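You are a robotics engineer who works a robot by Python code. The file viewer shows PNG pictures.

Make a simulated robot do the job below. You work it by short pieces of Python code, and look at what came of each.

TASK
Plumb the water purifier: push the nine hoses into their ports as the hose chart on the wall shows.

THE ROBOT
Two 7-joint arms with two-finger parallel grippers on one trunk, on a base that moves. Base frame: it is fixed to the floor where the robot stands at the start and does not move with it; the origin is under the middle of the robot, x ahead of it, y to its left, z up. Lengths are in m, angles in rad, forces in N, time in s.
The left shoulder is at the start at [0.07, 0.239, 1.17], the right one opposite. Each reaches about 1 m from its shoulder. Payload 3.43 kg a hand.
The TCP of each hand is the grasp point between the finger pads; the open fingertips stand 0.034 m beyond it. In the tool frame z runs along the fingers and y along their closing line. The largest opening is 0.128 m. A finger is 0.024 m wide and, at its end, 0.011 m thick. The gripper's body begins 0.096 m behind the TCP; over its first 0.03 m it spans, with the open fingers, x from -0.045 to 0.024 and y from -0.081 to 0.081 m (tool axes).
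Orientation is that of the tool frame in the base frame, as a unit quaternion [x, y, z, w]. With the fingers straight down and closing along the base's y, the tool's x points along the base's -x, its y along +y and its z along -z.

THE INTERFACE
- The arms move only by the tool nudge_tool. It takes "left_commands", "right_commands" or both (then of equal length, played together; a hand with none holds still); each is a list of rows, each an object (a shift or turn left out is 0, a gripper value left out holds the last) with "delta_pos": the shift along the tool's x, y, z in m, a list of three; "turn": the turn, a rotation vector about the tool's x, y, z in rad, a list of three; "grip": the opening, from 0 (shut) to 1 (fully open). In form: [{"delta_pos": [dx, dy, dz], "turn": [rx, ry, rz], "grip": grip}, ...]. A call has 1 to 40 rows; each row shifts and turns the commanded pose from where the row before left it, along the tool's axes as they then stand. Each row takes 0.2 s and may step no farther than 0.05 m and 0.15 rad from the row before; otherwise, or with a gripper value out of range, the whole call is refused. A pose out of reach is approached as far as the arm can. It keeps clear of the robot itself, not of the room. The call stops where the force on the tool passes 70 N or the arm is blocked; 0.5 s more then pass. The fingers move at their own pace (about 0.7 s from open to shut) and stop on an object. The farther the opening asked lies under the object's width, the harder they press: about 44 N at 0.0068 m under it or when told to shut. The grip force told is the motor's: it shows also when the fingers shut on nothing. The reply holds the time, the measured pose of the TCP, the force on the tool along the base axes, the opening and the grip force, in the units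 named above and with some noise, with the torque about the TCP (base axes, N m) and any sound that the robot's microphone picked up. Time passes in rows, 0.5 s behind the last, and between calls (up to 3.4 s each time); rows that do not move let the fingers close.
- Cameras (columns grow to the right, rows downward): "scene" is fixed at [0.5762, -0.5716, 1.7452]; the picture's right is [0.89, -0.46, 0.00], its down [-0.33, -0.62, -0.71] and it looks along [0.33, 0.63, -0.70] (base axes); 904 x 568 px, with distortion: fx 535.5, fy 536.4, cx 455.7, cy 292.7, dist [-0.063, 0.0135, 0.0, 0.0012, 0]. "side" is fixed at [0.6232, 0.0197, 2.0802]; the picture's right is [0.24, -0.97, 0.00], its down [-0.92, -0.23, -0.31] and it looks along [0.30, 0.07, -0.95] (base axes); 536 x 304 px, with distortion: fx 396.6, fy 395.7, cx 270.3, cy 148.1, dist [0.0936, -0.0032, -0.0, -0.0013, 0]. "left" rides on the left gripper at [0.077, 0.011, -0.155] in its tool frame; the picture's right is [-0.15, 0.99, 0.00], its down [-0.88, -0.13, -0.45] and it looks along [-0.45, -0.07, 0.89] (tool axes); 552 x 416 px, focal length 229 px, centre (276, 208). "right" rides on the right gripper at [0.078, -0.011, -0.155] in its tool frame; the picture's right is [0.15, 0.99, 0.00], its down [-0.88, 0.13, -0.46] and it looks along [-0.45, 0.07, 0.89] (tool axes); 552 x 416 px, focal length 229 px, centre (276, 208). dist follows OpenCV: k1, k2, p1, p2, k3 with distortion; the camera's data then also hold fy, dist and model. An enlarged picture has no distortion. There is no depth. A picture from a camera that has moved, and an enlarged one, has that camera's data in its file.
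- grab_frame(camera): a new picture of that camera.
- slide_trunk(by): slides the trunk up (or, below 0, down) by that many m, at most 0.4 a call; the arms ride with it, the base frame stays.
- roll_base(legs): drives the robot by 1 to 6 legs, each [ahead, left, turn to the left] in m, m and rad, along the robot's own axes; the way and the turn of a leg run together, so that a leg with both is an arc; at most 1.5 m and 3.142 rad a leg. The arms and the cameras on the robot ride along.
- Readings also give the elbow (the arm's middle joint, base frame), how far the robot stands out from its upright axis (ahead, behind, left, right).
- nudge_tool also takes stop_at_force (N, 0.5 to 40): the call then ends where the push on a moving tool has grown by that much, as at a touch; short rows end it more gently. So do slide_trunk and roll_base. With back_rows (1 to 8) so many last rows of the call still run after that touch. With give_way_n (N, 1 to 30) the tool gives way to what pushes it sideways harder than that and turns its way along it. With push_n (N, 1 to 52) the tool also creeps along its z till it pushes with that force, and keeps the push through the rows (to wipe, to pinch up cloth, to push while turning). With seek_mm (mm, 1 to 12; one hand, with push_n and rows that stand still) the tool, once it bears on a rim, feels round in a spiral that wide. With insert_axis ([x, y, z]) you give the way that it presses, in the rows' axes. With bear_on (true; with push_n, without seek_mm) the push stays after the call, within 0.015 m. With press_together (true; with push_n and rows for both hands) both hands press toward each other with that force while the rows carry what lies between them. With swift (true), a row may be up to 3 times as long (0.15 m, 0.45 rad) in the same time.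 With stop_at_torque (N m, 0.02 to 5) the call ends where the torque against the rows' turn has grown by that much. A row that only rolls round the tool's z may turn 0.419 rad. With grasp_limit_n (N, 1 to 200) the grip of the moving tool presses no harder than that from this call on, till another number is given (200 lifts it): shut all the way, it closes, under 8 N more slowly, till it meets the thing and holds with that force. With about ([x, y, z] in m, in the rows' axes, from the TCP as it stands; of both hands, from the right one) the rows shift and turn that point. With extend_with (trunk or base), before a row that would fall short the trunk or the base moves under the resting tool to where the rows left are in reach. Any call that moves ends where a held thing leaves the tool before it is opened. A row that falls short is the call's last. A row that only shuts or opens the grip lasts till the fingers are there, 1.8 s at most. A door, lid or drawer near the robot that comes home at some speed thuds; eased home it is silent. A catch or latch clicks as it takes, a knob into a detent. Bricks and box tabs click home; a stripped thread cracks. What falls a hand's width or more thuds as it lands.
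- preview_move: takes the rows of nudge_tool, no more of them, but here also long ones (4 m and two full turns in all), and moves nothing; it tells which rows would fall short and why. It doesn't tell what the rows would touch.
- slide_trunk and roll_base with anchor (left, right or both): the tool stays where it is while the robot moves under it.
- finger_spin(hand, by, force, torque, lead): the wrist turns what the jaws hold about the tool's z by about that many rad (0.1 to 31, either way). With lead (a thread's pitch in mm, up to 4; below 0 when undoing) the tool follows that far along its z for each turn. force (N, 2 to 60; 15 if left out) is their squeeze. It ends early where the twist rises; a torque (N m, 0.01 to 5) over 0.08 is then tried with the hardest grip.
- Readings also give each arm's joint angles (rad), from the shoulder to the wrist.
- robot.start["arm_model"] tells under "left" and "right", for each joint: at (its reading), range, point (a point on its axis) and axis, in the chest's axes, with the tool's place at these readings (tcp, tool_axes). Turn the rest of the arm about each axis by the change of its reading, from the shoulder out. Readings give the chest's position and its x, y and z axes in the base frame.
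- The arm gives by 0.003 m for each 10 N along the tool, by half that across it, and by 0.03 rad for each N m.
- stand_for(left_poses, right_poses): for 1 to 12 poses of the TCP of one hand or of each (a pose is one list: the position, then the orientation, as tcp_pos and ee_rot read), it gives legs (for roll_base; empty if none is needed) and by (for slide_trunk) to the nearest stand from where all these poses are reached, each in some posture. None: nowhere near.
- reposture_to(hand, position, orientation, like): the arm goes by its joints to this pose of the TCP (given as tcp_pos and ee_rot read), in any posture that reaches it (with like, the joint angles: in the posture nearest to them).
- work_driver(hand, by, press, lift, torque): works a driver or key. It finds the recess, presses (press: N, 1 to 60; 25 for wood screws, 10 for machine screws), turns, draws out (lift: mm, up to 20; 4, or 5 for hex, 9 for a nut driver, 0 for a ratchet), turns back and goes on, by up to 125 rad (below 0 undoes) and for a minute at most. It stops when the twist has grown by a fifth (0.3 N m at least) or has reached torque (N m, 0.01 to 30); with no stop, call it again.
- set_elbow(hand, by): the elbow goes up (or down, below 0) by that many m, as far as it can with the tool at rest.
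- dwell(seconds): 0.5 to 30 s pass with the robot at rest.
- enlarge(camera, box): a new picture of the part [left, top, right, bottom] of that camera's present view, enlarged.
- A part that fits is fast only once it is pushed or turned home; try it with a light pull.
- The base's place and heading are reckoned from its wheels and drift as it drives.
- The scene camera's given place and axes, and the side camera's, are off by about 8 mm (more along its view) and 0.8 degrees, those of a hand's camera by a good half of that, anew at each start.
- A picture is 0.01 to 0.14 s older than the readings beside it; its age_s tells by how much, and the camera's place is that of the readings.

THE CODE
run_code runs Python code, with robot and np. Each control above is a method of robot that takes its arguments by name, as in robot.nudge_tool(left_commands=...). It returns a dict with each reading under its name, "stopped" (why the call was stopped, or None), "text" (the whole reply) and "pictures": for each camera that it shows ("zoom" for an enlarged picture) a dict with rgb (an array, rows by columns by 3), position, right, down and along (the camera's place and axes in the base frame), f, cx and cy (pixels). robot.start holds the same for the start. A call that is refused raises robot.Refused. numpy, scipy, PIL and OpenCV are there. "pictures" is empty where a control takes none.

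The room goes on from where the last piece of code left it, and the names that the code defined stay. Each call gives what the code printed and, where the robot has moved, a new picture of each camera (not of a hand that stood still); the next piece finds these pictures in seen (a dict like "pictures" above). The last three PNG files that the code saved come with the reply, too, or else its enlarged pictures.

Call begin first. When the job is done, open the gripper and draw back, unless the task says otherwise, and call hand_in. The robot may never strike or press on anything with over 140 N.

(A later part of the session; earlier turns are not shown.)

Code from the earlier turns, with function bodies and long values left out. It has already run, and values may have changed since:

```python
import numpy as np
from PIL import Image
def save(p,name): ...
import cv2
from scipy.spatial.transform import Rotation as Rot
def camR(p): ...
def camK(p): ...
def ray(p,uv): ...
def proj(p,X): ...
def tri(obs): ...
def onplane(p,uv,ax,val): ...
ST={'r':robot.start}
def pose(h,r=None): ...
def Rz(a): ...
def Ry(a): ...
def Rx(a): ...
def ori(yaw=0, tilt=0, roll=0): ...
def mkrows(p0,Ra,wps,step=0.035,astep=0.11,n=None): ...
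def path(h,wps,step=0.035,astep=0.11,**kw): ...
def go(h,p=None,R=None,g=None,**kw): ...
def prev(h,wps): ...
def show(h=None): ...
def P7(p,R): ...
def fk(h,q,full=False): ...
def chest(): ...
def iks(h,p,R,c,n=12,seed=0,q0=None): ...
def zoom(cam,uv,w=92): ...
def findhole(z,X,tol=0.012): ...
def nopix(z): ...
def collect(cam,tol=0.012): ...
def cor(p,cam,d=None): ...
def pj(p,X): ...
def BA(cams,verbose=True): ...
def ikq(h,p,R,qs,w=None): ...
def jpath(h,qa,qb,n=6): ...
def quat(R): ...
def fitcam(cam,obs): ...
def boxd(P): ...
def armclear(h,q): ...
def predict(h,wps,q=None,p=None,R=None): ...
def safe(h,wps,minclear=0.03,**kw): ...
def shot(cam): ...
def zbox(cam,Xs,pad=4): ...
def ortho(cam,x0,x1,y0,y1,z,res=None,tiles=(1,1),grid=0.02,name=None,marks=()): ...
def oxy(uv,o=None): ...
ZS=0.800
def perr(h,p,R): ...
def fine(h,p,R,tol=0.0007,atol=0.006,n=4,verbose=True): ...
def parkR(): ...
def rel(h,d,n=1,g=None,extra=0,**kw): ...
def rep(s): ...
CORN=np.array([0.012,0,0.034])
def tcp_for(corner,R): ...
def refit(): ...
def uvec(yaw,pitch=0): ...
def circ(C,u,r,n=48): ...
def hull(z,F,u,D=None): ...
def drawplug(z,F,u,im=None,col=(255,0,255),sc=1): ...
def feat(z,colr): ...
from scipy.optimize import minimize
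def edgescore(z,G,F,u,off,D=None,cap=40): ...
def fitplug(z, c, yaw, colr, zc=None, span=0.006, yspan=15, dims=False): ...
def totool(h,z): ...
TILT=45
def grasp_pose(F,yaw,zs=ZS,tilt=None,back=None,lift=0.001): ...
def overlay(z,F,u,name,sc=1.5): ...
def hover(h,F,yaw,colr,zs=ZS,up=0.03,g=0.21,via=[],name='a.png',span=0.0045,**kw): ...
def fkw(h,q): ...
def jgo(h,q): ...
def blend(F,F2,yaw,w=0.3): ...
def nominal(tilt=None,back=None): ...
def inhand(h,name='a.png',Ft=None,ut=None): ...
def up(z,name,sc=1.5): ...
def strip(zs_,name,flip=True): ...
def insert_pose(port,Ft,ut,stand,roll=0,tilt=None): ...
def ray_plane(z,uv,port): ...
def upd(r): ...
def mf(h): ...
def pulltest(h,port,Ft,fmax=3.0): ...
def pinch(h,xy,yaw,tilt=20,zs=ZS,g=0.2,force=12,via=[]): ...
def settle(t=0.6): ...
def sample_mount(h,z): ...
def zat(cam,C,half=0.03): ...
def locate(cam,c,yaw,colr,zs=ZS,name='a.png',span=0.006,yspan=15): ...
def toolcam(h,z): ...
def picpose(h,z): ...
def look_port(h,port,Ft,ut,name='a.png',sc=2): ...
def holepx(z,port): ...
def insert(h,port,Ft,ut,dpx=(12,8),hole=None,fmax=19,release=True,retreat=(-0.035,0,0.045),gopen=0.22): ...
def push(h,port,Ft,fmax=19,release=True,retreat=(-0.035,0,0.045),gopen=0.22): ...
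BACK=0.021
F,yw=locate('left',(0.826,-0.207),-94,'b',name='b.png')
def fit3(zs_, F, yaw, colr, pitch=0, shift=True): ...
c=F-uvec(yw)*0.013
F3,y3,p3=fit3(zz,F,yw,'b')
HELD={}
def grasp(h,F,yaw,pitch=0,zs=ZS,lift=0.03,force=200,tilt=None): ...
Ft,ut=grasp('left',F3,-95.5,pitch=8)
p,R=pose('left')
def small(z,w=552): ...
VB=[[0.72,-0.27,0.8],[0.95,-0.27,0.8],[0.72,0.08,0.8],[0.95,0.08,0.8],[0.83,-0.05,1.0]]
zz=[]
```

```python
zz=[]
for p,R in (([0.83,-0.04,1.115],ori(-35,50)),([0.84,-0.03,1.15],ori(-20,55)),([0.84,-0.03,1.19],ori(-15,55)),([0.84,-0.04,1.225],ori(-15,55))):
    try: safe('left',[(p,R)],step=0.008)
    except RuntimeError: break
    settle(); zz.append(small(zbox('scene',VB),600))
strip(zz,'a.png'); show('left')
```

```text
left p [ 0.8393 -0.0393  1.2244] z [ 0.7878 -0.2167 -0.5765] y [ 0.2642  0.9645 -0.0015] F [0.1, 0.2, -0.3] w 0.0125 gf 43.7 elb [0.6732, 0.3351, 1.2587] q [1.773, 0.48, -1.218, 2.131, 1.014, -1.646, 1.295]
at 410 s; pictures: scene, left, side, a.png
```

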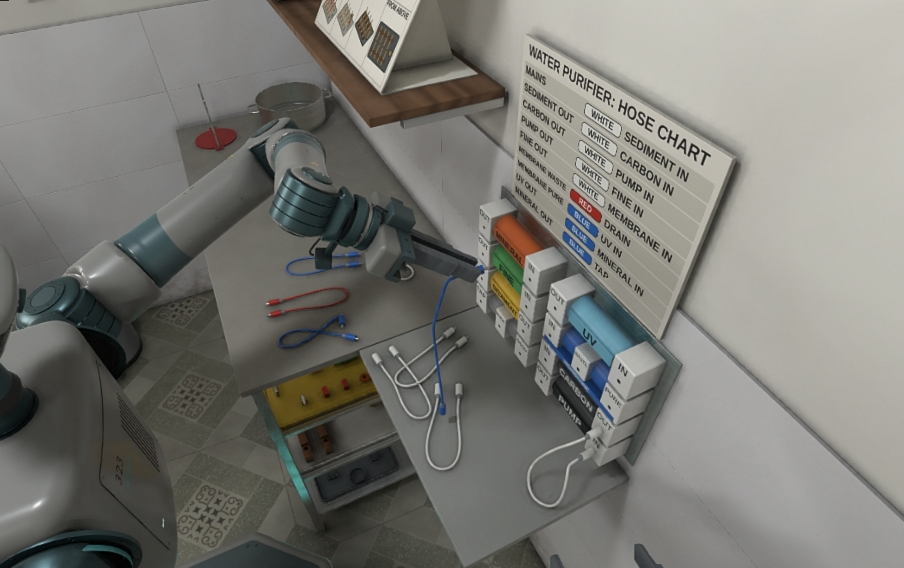

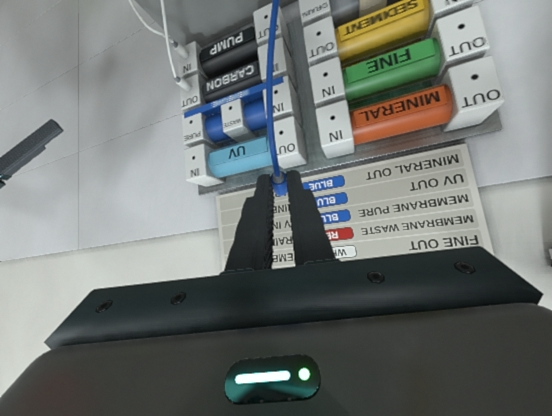

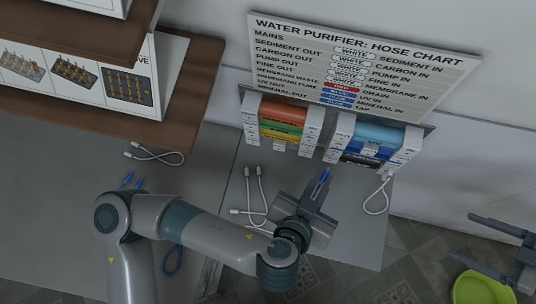

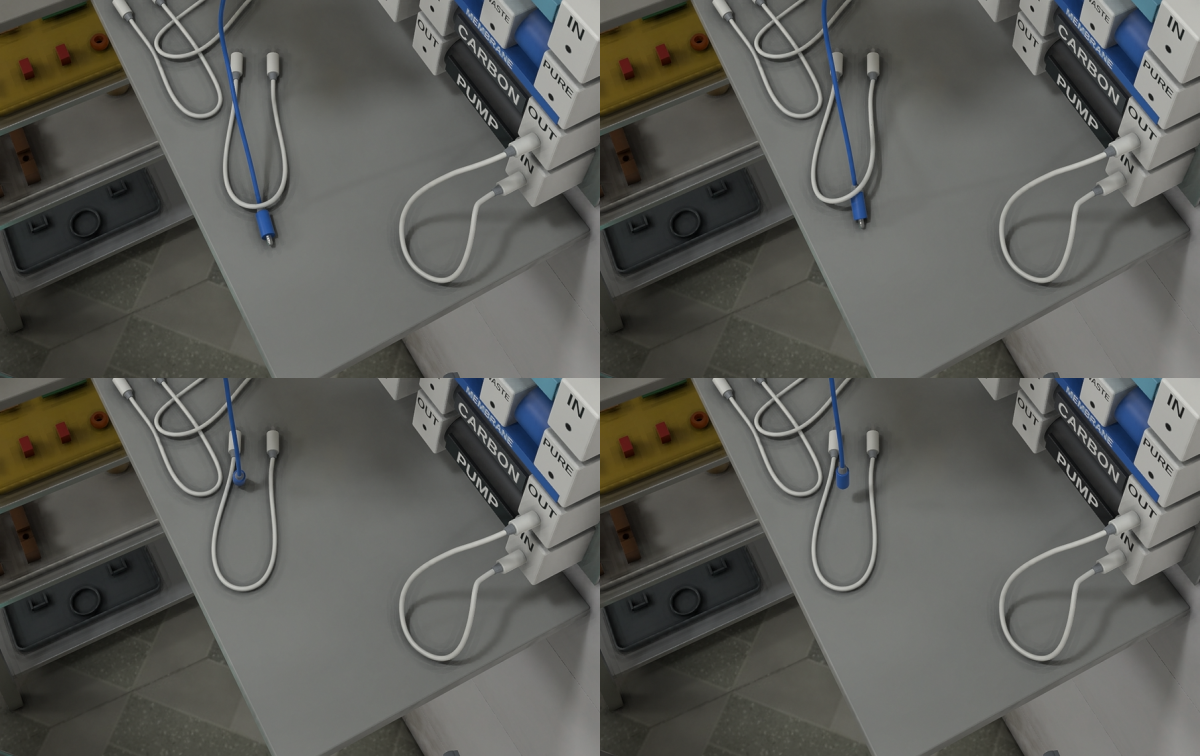

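```python
VB=[[0.78,-0.29,0.8],[1.0,-0.29,0.8],[0.78,0.02,0.8],[1.0,0.02,0.8],[0.93,-0.2,1.05]]
zz=[]
safe('left',[([0.87,-0.10,1.225],ori(-5,50)),([0.965,-0.11,1.215],ori(0,45))],step=0.008); settle(2); zz.append(small(zbox('scene',VB),600))
for wps in ([([0.962,-0.11,1.18],ori(0,45)),([0.94,-0.11,1.16],ori(0,45))],[([0.91,-0.12,1.12],ori(0,45))],[([0.91,-0.19,1.06],ori(0,45))]):
    safe('left',wps,step=0.008); settle(); zz.append(small(zbox('scene',VB),600))
strip(zz,'a.png'); show('left')
```

```text
clearance now (np.float64(0.031), 'upper', 'upper arm/elbow') predicted (np.float64(0.032), 'upper', 'upper arm/elbow')
clearance now (np.float64(0.04), 'upper', 'upper arm/elbow') predicted (np.float64(0.037), 'upper', 'upper arm/elbow')
clearance now (np.float64(0.052), 'upper', 'upper arm/elbow') predicted (np.float64(0.047), 'upper', 'upper arm/elbow')
left p [ 0.9092 -0.1886  1.0594] z [ 0.7048  0.0015 -0.7094] y [-0.0037  1.     -0.0015] F [-0.3, 0.1, -0.5] w 0.0125 gf 44.2 elb [0.7175, 0.1482, 1.1872] q [1.611, 0.038, -1.452, 1.639, 0.829, -1.677, 1.513]
at 428 s; pictures: scene, left, side, a.png
```

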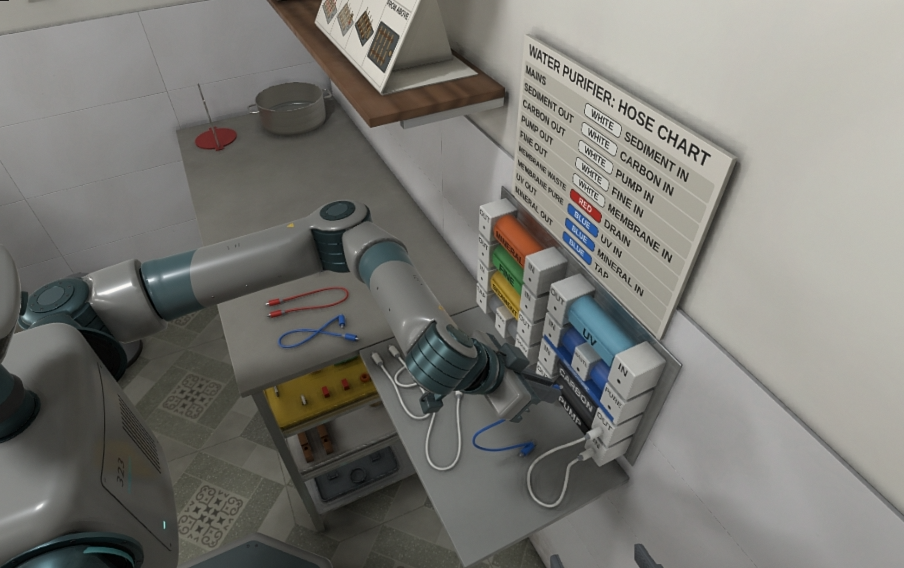

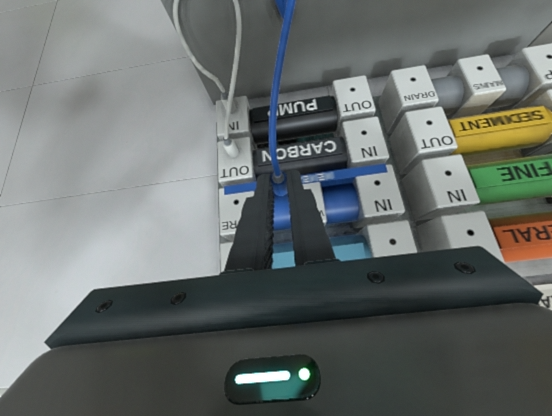

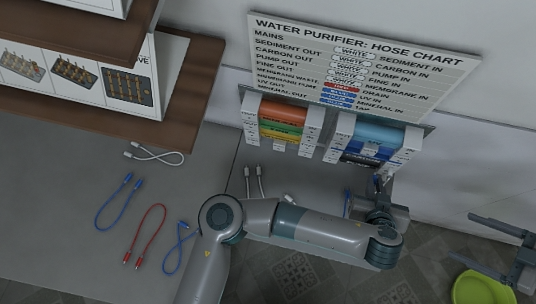

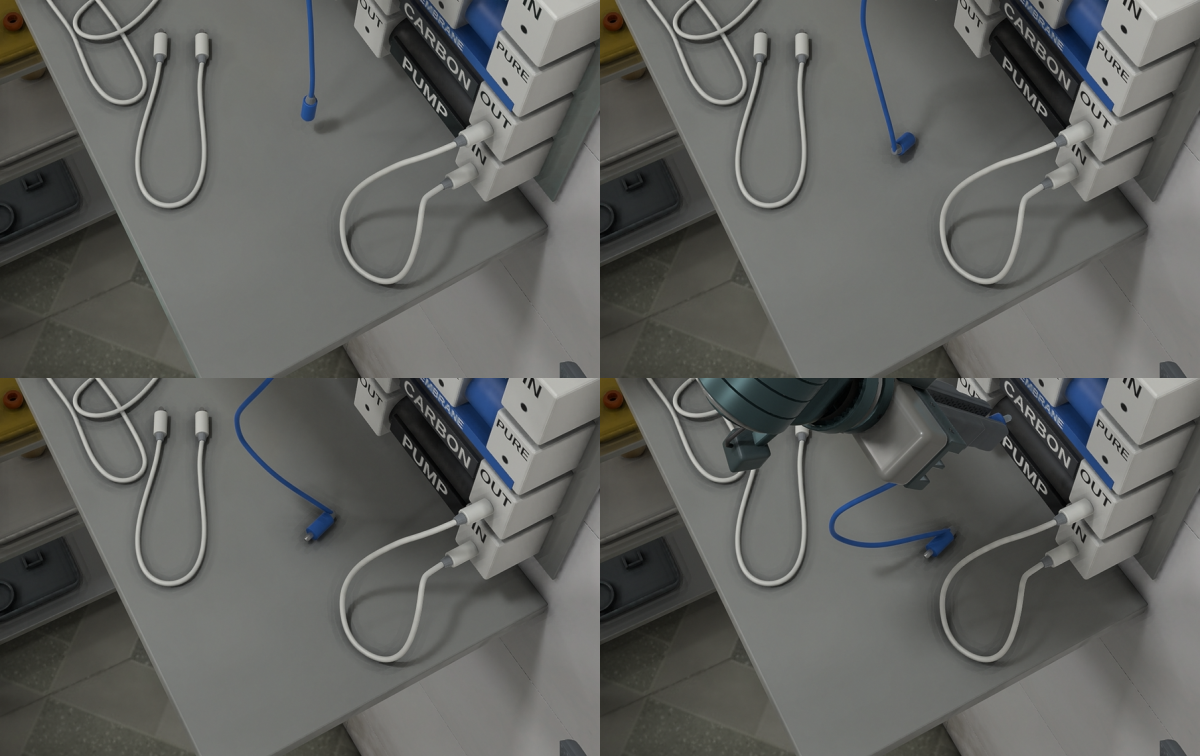

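```python
safe('left',[([0.90,-0.15,1.15],ori(0,45)),([0.88,-0.11,1.29],ori(0,48))],step=0.01); settle(4); show('left')
G=pose('left')[0]+[-0.035,0,-0.375]
zs_=zat('scene',G,0.06); zr_=zat('right',G,0.06)
save(zs_,'a.png'); save(zr_,'b.png')
```

```text
clearance now (np.float64(0.055), 'upper', 'upper arm/elbow') predicted (np.float64(0.033), 'upper', 'upper arm/elbow')
left p [ 0.8798 -0.1101  1.2897] z [ 0.742   0.     -0.6704] y [0. 1. 0.] F [0.3, -0.1, 0.1] w 0.0125 gf 43.8 elb [0.67, 0.2169, 1.3552] q [1.997, 0.195, -1.342, 1.669, 1.175, -1.738, 1.393]
at 437 s; pictures: scene, left, side, a.png, b.png
```

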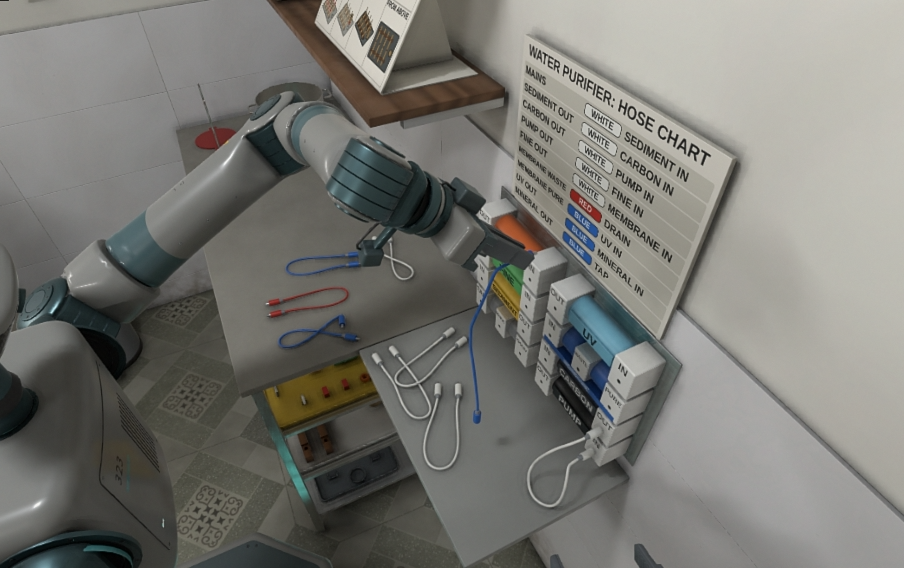

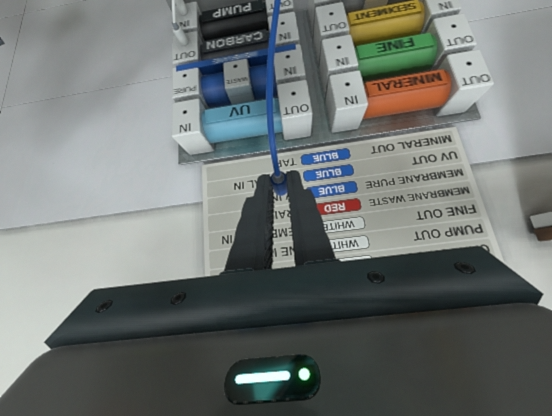

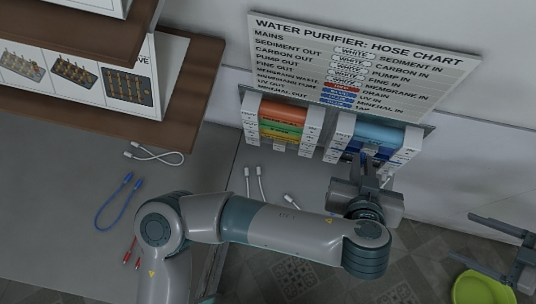

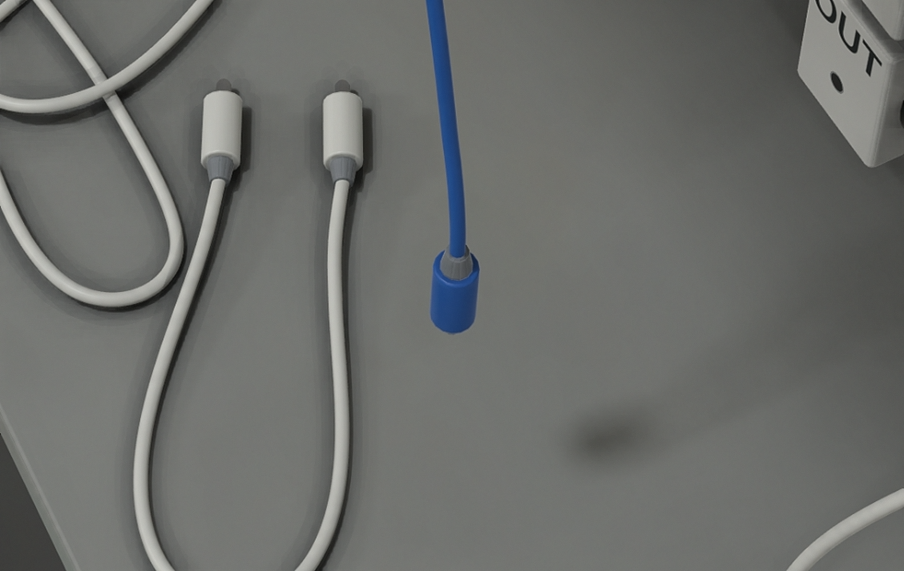

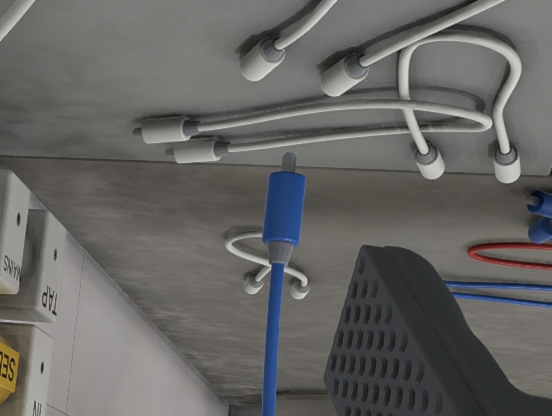

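```python
def fitN(zs_,C,u0,colr,name='a.png',wshift=None,wdir=0.0):
    C=np.array(C,float); u0=np.array(u0,float); e1=np.cross(u0,[0.3,1,0.2]); e1/=np.linalg.norm(e1); e2=np.cross(u0,e1)
    Gs=[feat(z,colr) for z in zs_]; ss=[z['f']/((C-z['position'])@z['along']) for z in zs_]
    wshift=wshift or [0.016]+[0.004]*(len(zs_)-1)
    def mk(x):
        u=u0+(e1*x[3]+e2*x[4])*0.05; u/=np.linalg.norm(u); return C+x[:3]/1000+u*0.013,u
    x=np.zeros(5+2*len(zs_))
    for sg,off in ((0.001,0.0018),(0.0005,0.001),(0.0002,0.0005)):
        Gb=[cv2.GaussianBlur(G,(0,0),max(0.7,sg*s)) for G,s in zip(Gs,ss)]
        def f(x):
            Fx,u=mk(x); t=wdir*(x[3]**2+x[4]**2)
            for i,(z,G,s) in enumerate(zip(zs_,Gb,ss)):
                d=x[5+2*i:7+2*i]; t+=-edgescore(z,G,Fx+(z['right']*d[0]+z['down']*d[1])/1000,u,max(1.2,off*s))+wshift[i]*(d@d)
            return t
        for rep_ in range(2):
            x=minimize(f,x,method='Nelder-Mead',options=dict(initial_simplex=np.r_[[x],x+np.eye(len(x))*(1.5 if sg>0.0007 else 0.5)],xatol=0.02,fatol=1e-4,maxfev=900,adaptive=True)).x
    Fx,u=mk(x); ims=[]
    for i,z in enumerate(zs_):
        d=x[5+2*i:7+2*i]; Fi=Fx+(z['right']*d[0]+z['down']*d[1])/1000; c=pj(z,Fi-u*0.013)[0][0]
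        w=ss[i]*0.028; k=180/w; M=np.array([[k,0,180-c[0]*k],[0,k,180-c[1]*k]]); im=cv2.warpAffine(np.asarray(z['rgb']).astype(np.uint8),M,(360,360),flags=cv2.INTER_CUBIC)
        z2=dict(z); z2['f']=z['f']*k; z2['cx']=z['cx']*k+M[0,2]; z2['cy']=z['cy']*k+M[1,2]; ims.append(drawplug(z2,Fi,u,im))
    Image.fromarray(np.hstack(ims)).save(name)
    print('fitN F',Fx,'u',u.round(3),'shifts',x[5:].round(1),'score',round(-f(x)/len(zs_),2))
    return Fx,u
C,e=tri([(zr_,(284,209)),(zs_,(455,292))]); print(C,e)
Fh,uh=fitN([zr_,zs_],C,[0,0,-1],'b')
FLIP=np.diag([-1.,-1,1])
def air_pose(F,u,psi):
    R=ori(psi,45)@FLIP; Ft,ut=nominal()
    v=R@ut; ax=np.cross(v,u); R=Rot.from_rotvec(ax).as_matrix()@R
    return F-R@Ft,R
for psi in (90,60,30):
    p,R=air_pose(Fh,np.array([0,0,-1.]),psi)
    for sgn in (1,-1):
        Rm=ori(psi,45)@Rot.from_rotvec([0,0,sgn*np.pi/2]).as_matrix()
        wps=[([0.83,-0.40,1.0],Rm),([0.83,-0.30,0.97],R),(p,R)]
        print(psi,sgn,prev('right',wps)[:120],predict('right',wps))
    print(np.degrees(Rot.from_matrix(ori(0,45)@R.T).as_rotvec()))
```

```text
[ 0.8427 -0.1135  0.9161] [0.0006 0.0006]
fitN F [ 0.8428 -0.111   0.9023] u [-0.005  0.028 -1.   ] shifts [0.4 0.1 1.  0.3] score 0.86
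90 1 every row is in reach (array([ 1.8045,  0.6286, -2.1084,  1.6979,  2.4764, -0.603 ,  2.0439]), (np.float64(0.103), 'purifier', 'wrist'), np.float64(0.0))
90 -1 right hand would fall short: row 7, 8, 9, 10 (row 7: joint 7 at its end (1 is at the shoulder); short by 0.017 m and 0.2 (array([ 2.0234,  0.4569, -2.5108,  1.6979,  0.0502,  0.5036, -1.6771]), (np.float64(0.103), 'purifier', 'wrist'), np.float64(0.5293))
[-69.282 -69.282  69.282]
60 1 every row is in reach (array([ 2.0877,  0.4739, -2.5456,  2.0035,  2.8423,  0.0942,  2.1978]), (np.float64(0.169), 'purifier', 'wrist'), np.float64(0.0466))
60 -1 right hand would fall short: row 7, 8, 9 (row 7: joint 7 at its end (1 is at the shoulder); short by 0.003 m and 0.035 r (array([ 1.8611,  0.6693, -2.1534,  2.0347,  1.1344, -0.3869, -2.5275]), (np.float64(0.18), 'purifier', 'wrist'), np.float64(0.1029))
[-90.7287 -52.3822  90.7287]
30 1 every row is in reach (array([ 0.4839, -0.1684, -0.2116,  2.219 ,  0.1568, -1.9605,  2.982 ]), (np.float64(0.109), 'shelf', 'forearm'), np.float64(0.0297))
30 -1 every row is in reach (array([ 1.5231,  0.6303, -1.7109,  2.2187,  0.6874, -1.1482, -1.8583]), (np.float64(0.199), 'shelf', 'wrist'), np.float64(0.0))
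[-110.4018  -29.5821  110.4018]
at 437 s; pictures: scene, side, a.png
```

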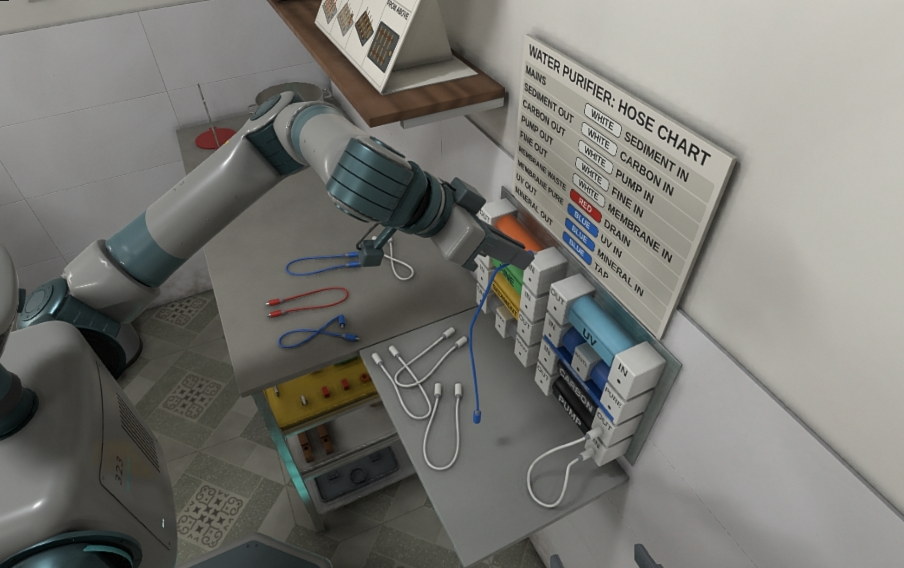

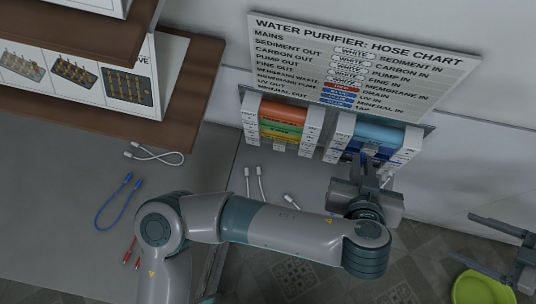

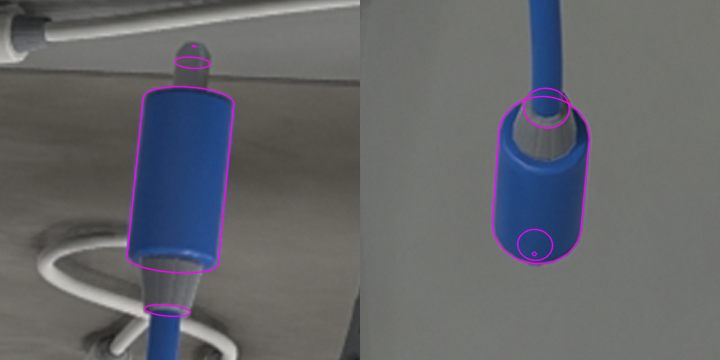

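```python
psi=92
p,R=air_pose(Fh,np.array([0,0,-1.]),psi)
Rm=ori(psi,45)@Rot.from_rotvec([0,0,np.pi/2]).as_matrix()
safe('right',[([0.83,-0.42,1.03],Rm,0.24),([0.835,-0.32,1.0],R),(p-uvec(psi)*0.10+[0,0,0.02],R),(p-uvec(psi)*0.035,R)],step=0.025); settle(); show('right')
z2=zat('right',Fh+[0,0,0.013],0.025)
Fh2,uh2=fitN([z2,zr_,zs_],Fh-uh*0.013,uh,'b',wshift=[0.05,0.006,0.004])
save(z2,'b.png')
```

```text
right p [ 0.8457 -0.1704  0.9411] z [-0.0237  0.7067 -0.7071] y [0.9994 0.0336 0.0001] F [-0.5, -0.1, -0.1] w 0.0301 gf 0.1 elb [0.6251, -0.5743, 1.2141] q [1.74, 0.719, -1.991, 1.689, 2.389, -0.73, 2.039]
fitN F [ 0.8431 -0.1109  0.9021] u [-0.007  0.023 -1.   ] shifts [-0.   0.   0.7  0.3  0.8  0.5] score 0.86
at 446 s; pictures: scene, right, side, a.png, b.png
```

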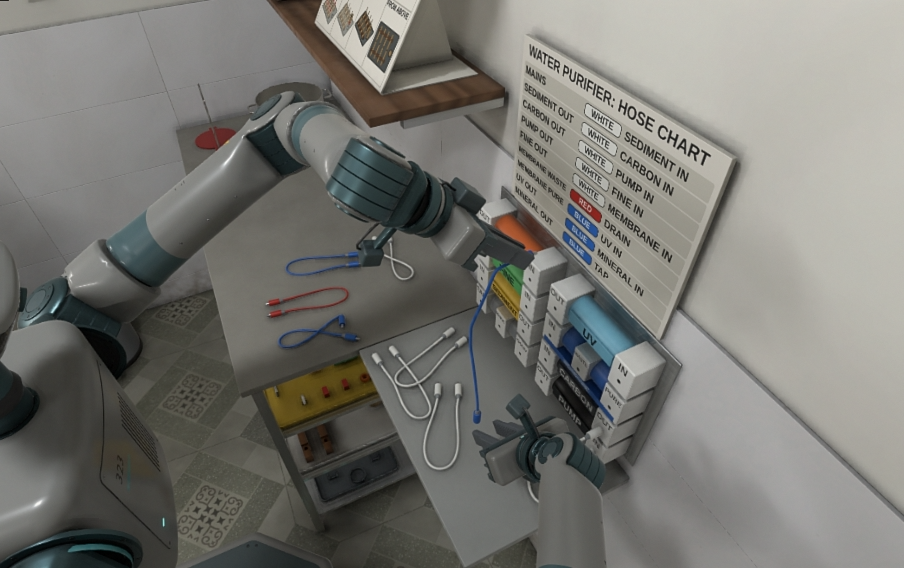

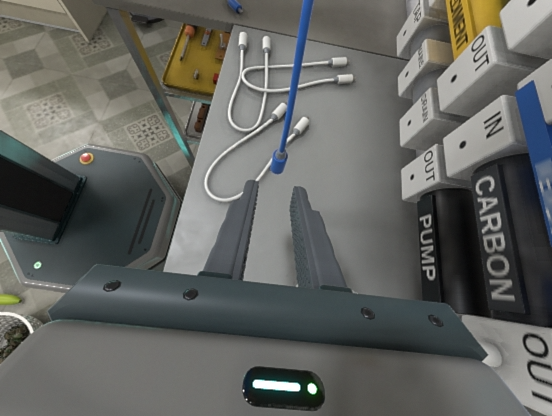

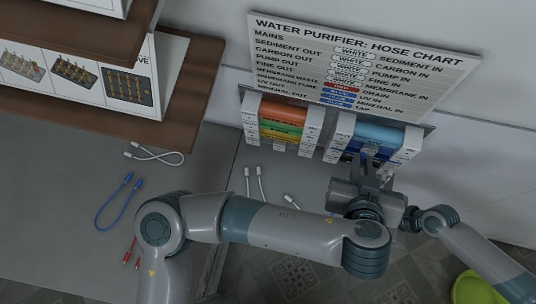

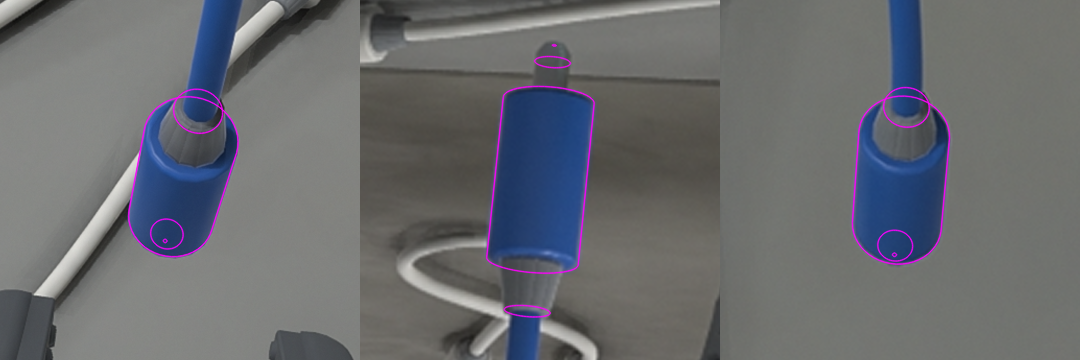

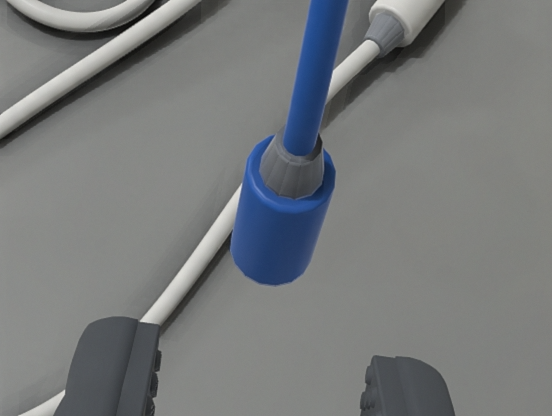

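```python
BIAS={'right':0.001,'left':0.0}
def air_grasp(h,F,u,psi,deep=0.002):
    Ft,ut=nominal(); n=ori(0,45).T@np.array([0,0,1.]); Ft=Ft+n*deep+ut*0.0005
    R=ori(psi,45)@FLIP; R=Rot.from_rotvec(np.cross(R@ut,u)).as_matrix()@R
    p=F-R@(Ft+[0,BIAS[h],0])
    go(h,p,R,step=0.008); settle()
    e,_=perr(h,p,R); print('err mm',(e*1000).round(1))
    if np.linalg.norm(e)>0.002: rel(h,e*0.8); settle()
    rel(h,[0,0,0],g=0,extra=4,grasp_limit_n=6); rel(h,[0,0,0],g=0,extra=2,grasp_limit_n=200)
    print('w',ST['r'][h+'_width'],ST['r'][h+'_grip_force']); HELD[h]=(Ft,ut); return Ft,ut
Ft,ut=air_grasp('right',Fh2,uh2,psi)
z=look_port('right',None,Ft,ut)
p,R=pose('right'); overlay(zat('scene',p+R@Ft,0.02),p+R@Ft,R@ut,'b.png',sc=1)
```

```text
err mm [0.  2.1 1.9]
w 0.0128 44.3
at 453 s; pictures: scene, right, side, a.png, b.png
```

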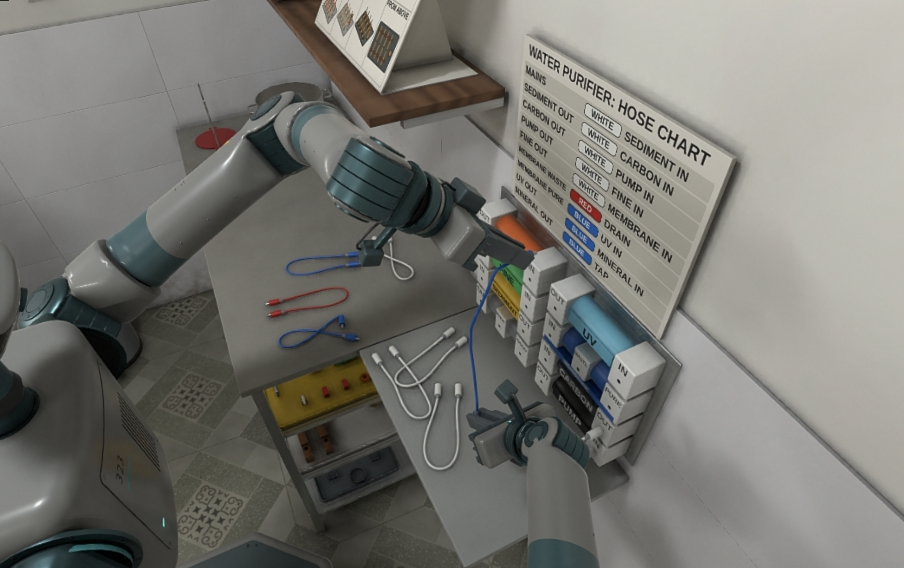

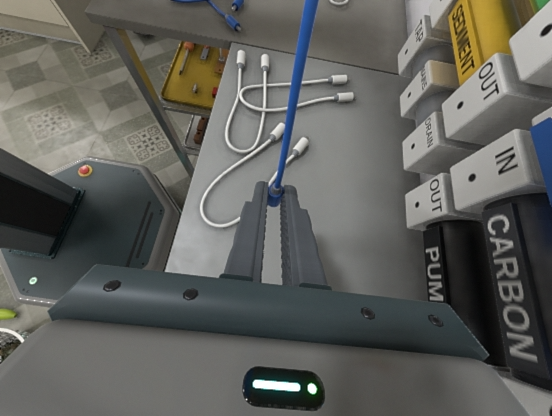

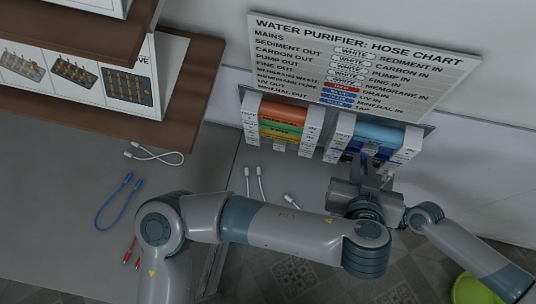

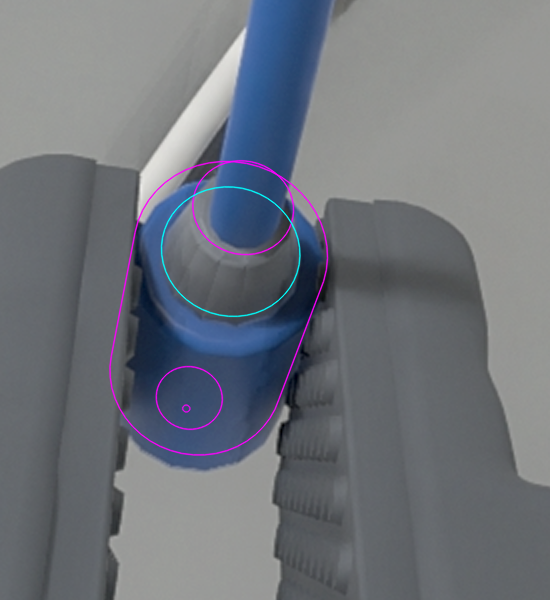

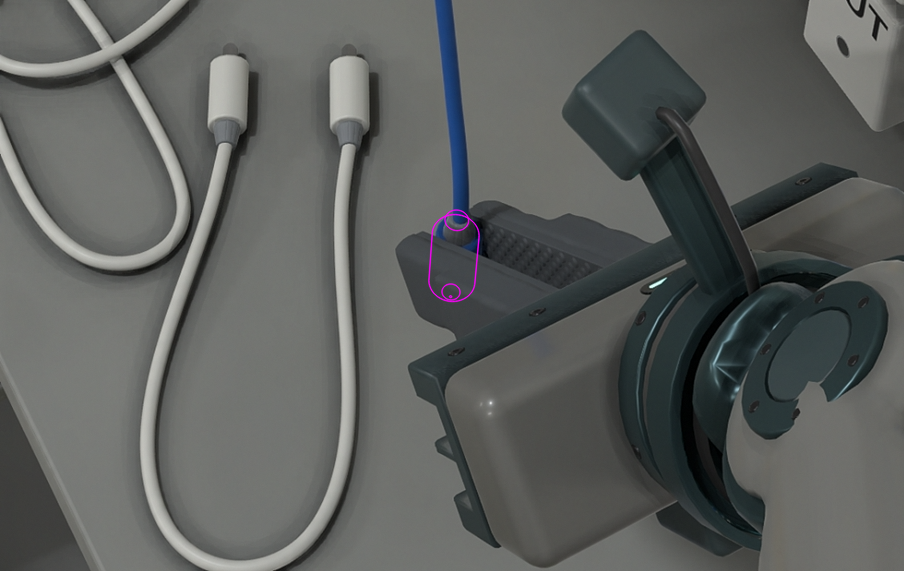

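```python
def handpts(p,R):
    L=[((0,0,0.02),0.022),((0,0,-0.03),0.025),((0,0,-0.07),0.028),((-0.005,0.045,-0.12),0.035),((-0.005,-0.045,-0.12),0.035),((-0.02,0,-0.125),0.045),((0.085,0,-0.165),0.03),((0,0,-0.18),0.05),((0,0,-0.236),0.06)]
    return np.array([p+R@np.array(a) for a,r in L]),np.array([r for a,r in L])
def armpts(h,q,p,R):
    c,Rc=chest(); W=(Rc@fk(h,q,True)[2].T).T+c; P,r=handpts(p,R)
    t=np.linspace(0,1,6)[:,None]
    return np.r_[P,W[3]+(W[5]-W[3])*t],np.r_[r,np.linspace(0.07,0.052,6)]
def both(wps,step=0.015,astep=0.09,maxlen=0.345,check=True,dry=False):
    # wps: list of (left pose or None, right pose or None)
    cur={h:pose(h) for h in ('left','right')}; rows={'left':[],'right':[]}; q={h:np.array(ST['r'][h+'_joint angles']) for h in cur}
    worst=(9,); dmin=9; lmax=0; emax=0
    for wp in wps:
        tg={h:(cur[h] if w is None else (np.array(w[0],float),w[1])) for h,w in zip(('left','right'),wp)}
        n=max(max(1,int(np.ceil(np.linalg.norm(tg[h][0]-cur[h][0])/step)),int(np.ceil(Rot.from_matrix(cur[h][1].T@tg[h][1]).magnitude()/astep))) for h in cur)
        for h in cur: rows[h]+=mkrows(*cur[h],[tg[h]],n=n)
        for t in np.linspace(0,1,max(2,n//3+1))[1:]:
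            S_={}
            for h in cur:
                p=cur[h][0]+(tg[h][0]-cur[h][0])*t; R=cur[h][1]@Rot.from_rotvec(Rot.from_matrix(cur[h][1].T@tg[h][1]).as_rotvec()*t).as_matrix()
                q[h],err=ikq(h,p,R,q[h]); emax=max(emax,err); cl=armclear(h,q[h])
                if cl[0]<worst[0]: worst=cl+(h,)
                S_[h]=armpts(h,q[h],p,R)+(p+R@np.array([0.017,0,0.0205]),)
            D=np.linalg.norm(S_['left'][0][:,None]-S_['right'][0][None],axis=2)-S_['left'][1][:,None]-S_['right'][1][None]
            dmin=min(dmin,D.min()); lmax=max(lmax,np.linalg.norm(S_['left'][2]-S_['right'][2]))
        cur=tg
    print('room',worst,'arms apart',round(dmin,3),'hose span',round(lmax,3),'ik',round(emax,3),'rows',len(rows['left']))
    if dry: print({h:q[h].round(2) for h in q}); return
    if check and (worst[0]<0.02 or dmin<0.015 or lmax>maxlen): raise RuntimeError('check')
    for i in range(0,len(rows['left']),40):
        kw=dict(left_commands=rows['left'][i:i+40],right_commands=rows['right'][i:i+40])
        t=robot.preview_move(**kw)['text']
        if 'every row is in reach' not in t: print(t); raise RuntimeError('reach')
        r=upd(robot.nudge_tool(**kw))
        if r['stopped']: raise RuntimeError('stopped')
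Rr=pose('right')[1]
wps=[(([0.88,-0.07,1.2],ori(0,45)),([0.845,-0.20,1.0],Rr)),
     (([0.88,-0.06,1.12],ori(0,45)),([0.86,-0.28,1.06],ori(0,45)))]
both(wps,maxlen=0.36); settle(); show()
```

```text
room (np.float64(0.041), 'upper', 'upper arm/elbow', 'left') arms apart 0.065 hose span 0.26 ik 0.0 rows 31
left p [ 0.8798 -0.0602  1.1195] z [ 0.7093  0.004  -0.7049] y [0.0014 1.     0.0071] F [1.0, 0.5, -0.1] w 0.0125 gf 43.9 elb [0.6949, 0.2762, 1.2538] q [1.763, 0.34, -1.471, 1.95, 1.002, -1.67, 1.546]
right p [ 0.8593 -0.2786  1.0589] z [ 0.7106  0.0048 -0.7036] y [-0.0005  1.      0.0063] F [-0.1, -0.3, -0.1] w 0.0128 gf 44.1 elb [0.5807, -0.5747, 1.3504] q [2.182, 0.712, -2.178, 2.229, 0.965, -1.117, 1.707]
at 461 s; pictures: scene, right, left, side
```

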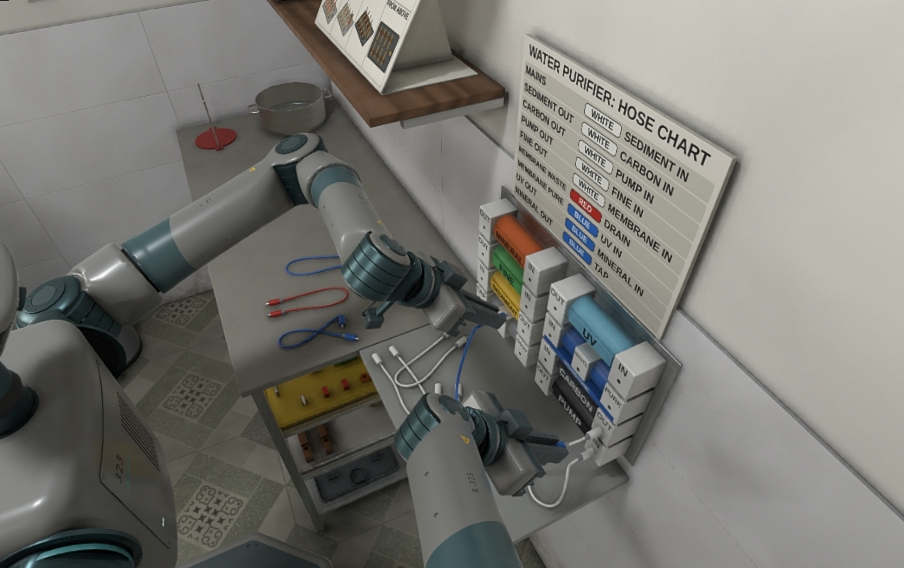

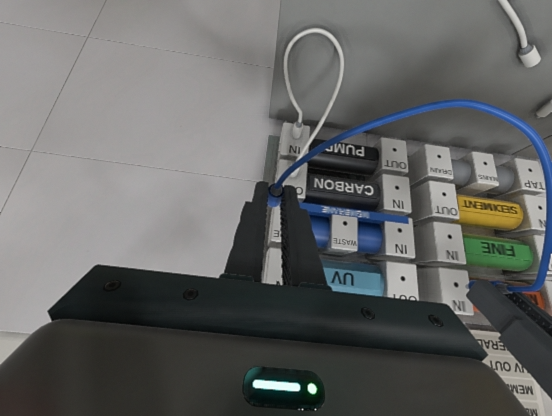

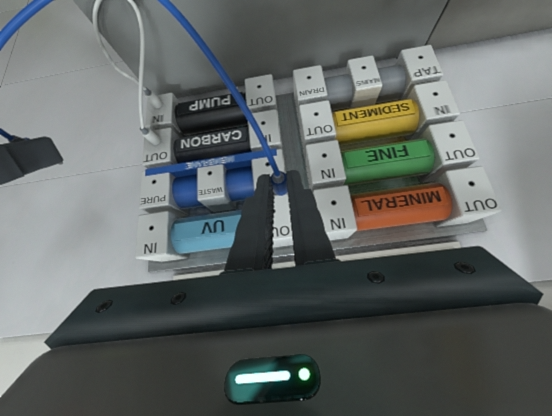

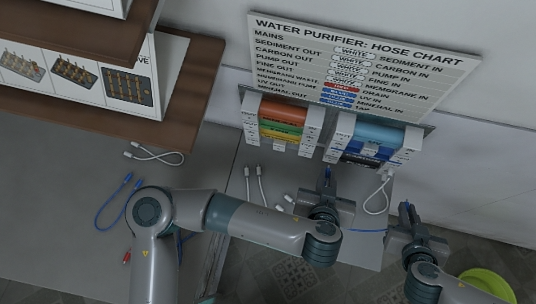

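```python
def cross_look(h,cam,name='b.png',half=0.03):
    Ft,ut=HELD[h]; p,R=pose(h); z=zat(cam,p+R@Ft,half); c=pj(z,p+R@(Ft-ut*0.013))[0][0]; s=z['f']/((p+R@Ft-z['position'])@z['along'])
    k=250/(s*0.04); M=np.array([[k,0,250-c[0]*k],[0,k,200-c[1]*k]]); im=cv2.warpAffine(np.asarray(z['rgb']).astype(np.uint8),M,(500,400),flags=cv2.INTER_CUBIC)
    im=np.clip((im/255.)**0.7*255,0,255).astype(np.uint8)
    z2=dict(z); z2['f']=z['f']*k; z2['cx']=z['cx']*k+M[0,2]; z2['cy']=z['cy']*k+M[1,2]; im=drawplug(z2,p+R@Ft,R@ut,im)
    Image.fromarray(im[::-1,::-1] if z['down'][2]>0 else im).save(name)
Ft,ut=HELD['right']
pr=insert_pose('PURE',Ft,ut,0.034)
both([(([0.90,-0.02,1.10],ori(-20,45)),pr)]); settle()
z=look_port('right','PURE',Ft,ut); cross_look('right','left')
```

```text
room (np.float64(0.06), 'upper', 'forearm', 'left') arms apart 0.091 hose span 0.238 ik 0.0 rows 6
hole model px [171. 501.]
at 464 s; pictures: scene, right, left, side, a.png, b.png
```

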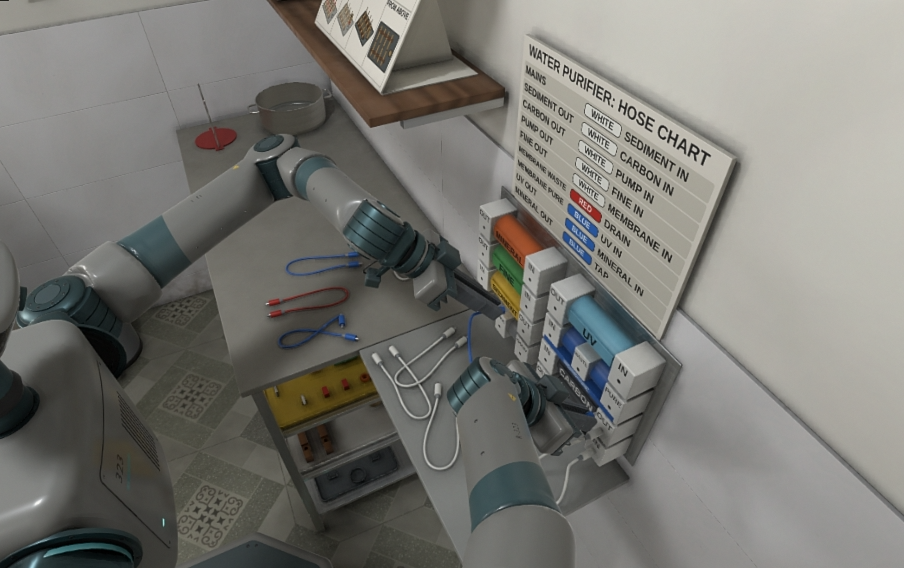

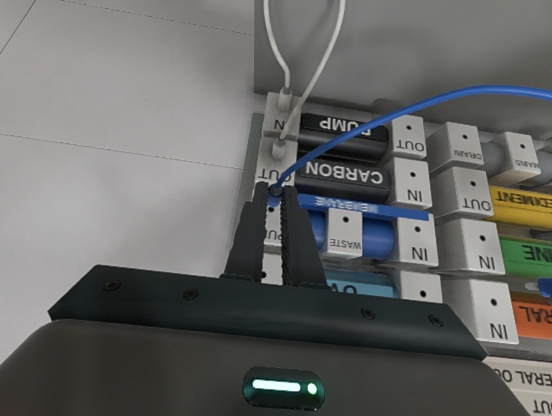

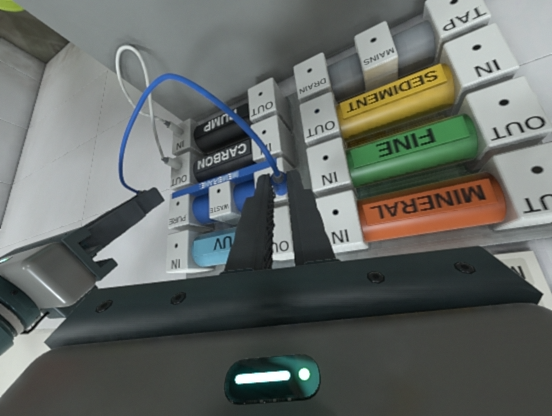

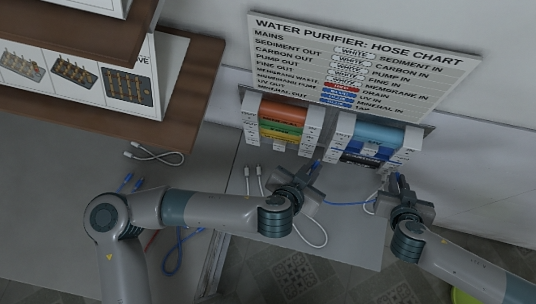

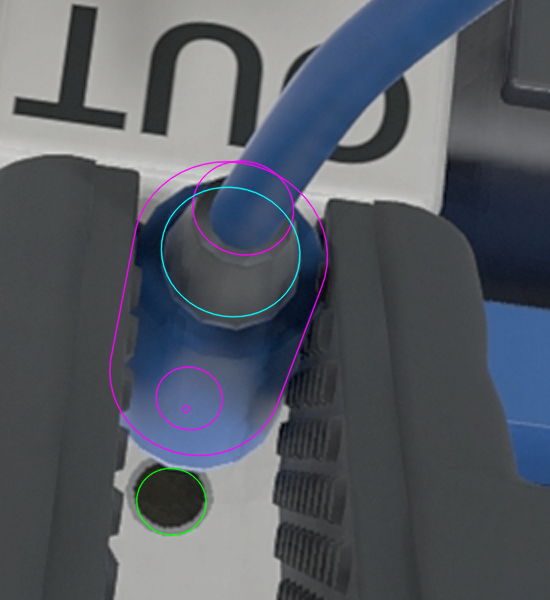

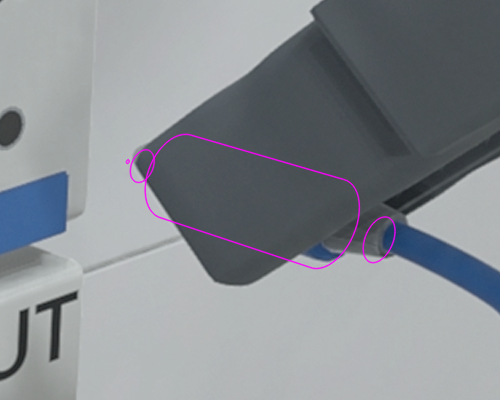

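```python
ok=insert('right','PURE',Ft,ut,dpx=(-1,13))
if ok:
    Ft,ut=HELD['left']; pl=insert_pose('UV_IN',Ft,ut,0.034)
    both([(None,([0.88,-0.36,1.10],ori(20,45))),(None,([0.88,-0.47,1.14],ori(55,50))),(([0.90,-0.16,1.13],ori(0,45)),None),(pl,None)],maxlen=9); settle()
    z=look_port('left','UV_IN',Ft,ut); cross_look('left','right')
```

```text
hole px [168. 497.] score 0.92
lat mm [-0.   0.3 -0.6] gap 32.4
HEARD: snap
12.1:(-0,-0,-0) 12.2:(0,0,0) 10.9:(-0,-0,0) 11.5:(0,0,0) 9.2:(0,-0,-0) 8.0:(-0,-0,-0) 5.9:(-1,1,-1) 5.4:(-2,2,-3) 4.3:(-4,2,-3) 3.8:(-5,1,-2) 4.5:(-6,2,-1) 3.0:(-8,0,-0) 2.7:(-9,1,-0) 1.5:(-11,-1,-1) 0.4:(-11,-0,-0) 0.4:(-9,0,-0) -1.0:(-9,-1,-0) -1.3:(-11,-1,-1) -1.3:(-14,-0,-0) -1.3:(-18,-1,-1) -1.3:(-20,-1,-1)
pull (gap mm,N) [(-1.3, -18.9), (-1.4, -12.9), (-1.4, -7.4), (-1.3, -4.4), (-1.4, -0.7), (-1.3, 0.6), (-1.3, 2.3), (-1.3, 2.5), (-1.3, 4.5)]
DONE ['PUMP_IN', 'CARB_OUT', 'PURE']
room (np.float64(0.039), 'upper', 'upper arm/elbow', 'left') arms apart 0.126 hose span 0.448 ik 0.0 rows 34
hole model px [345. 386.]
at 501 s; pictures: scene, right, left, side, a.png, b.png
```

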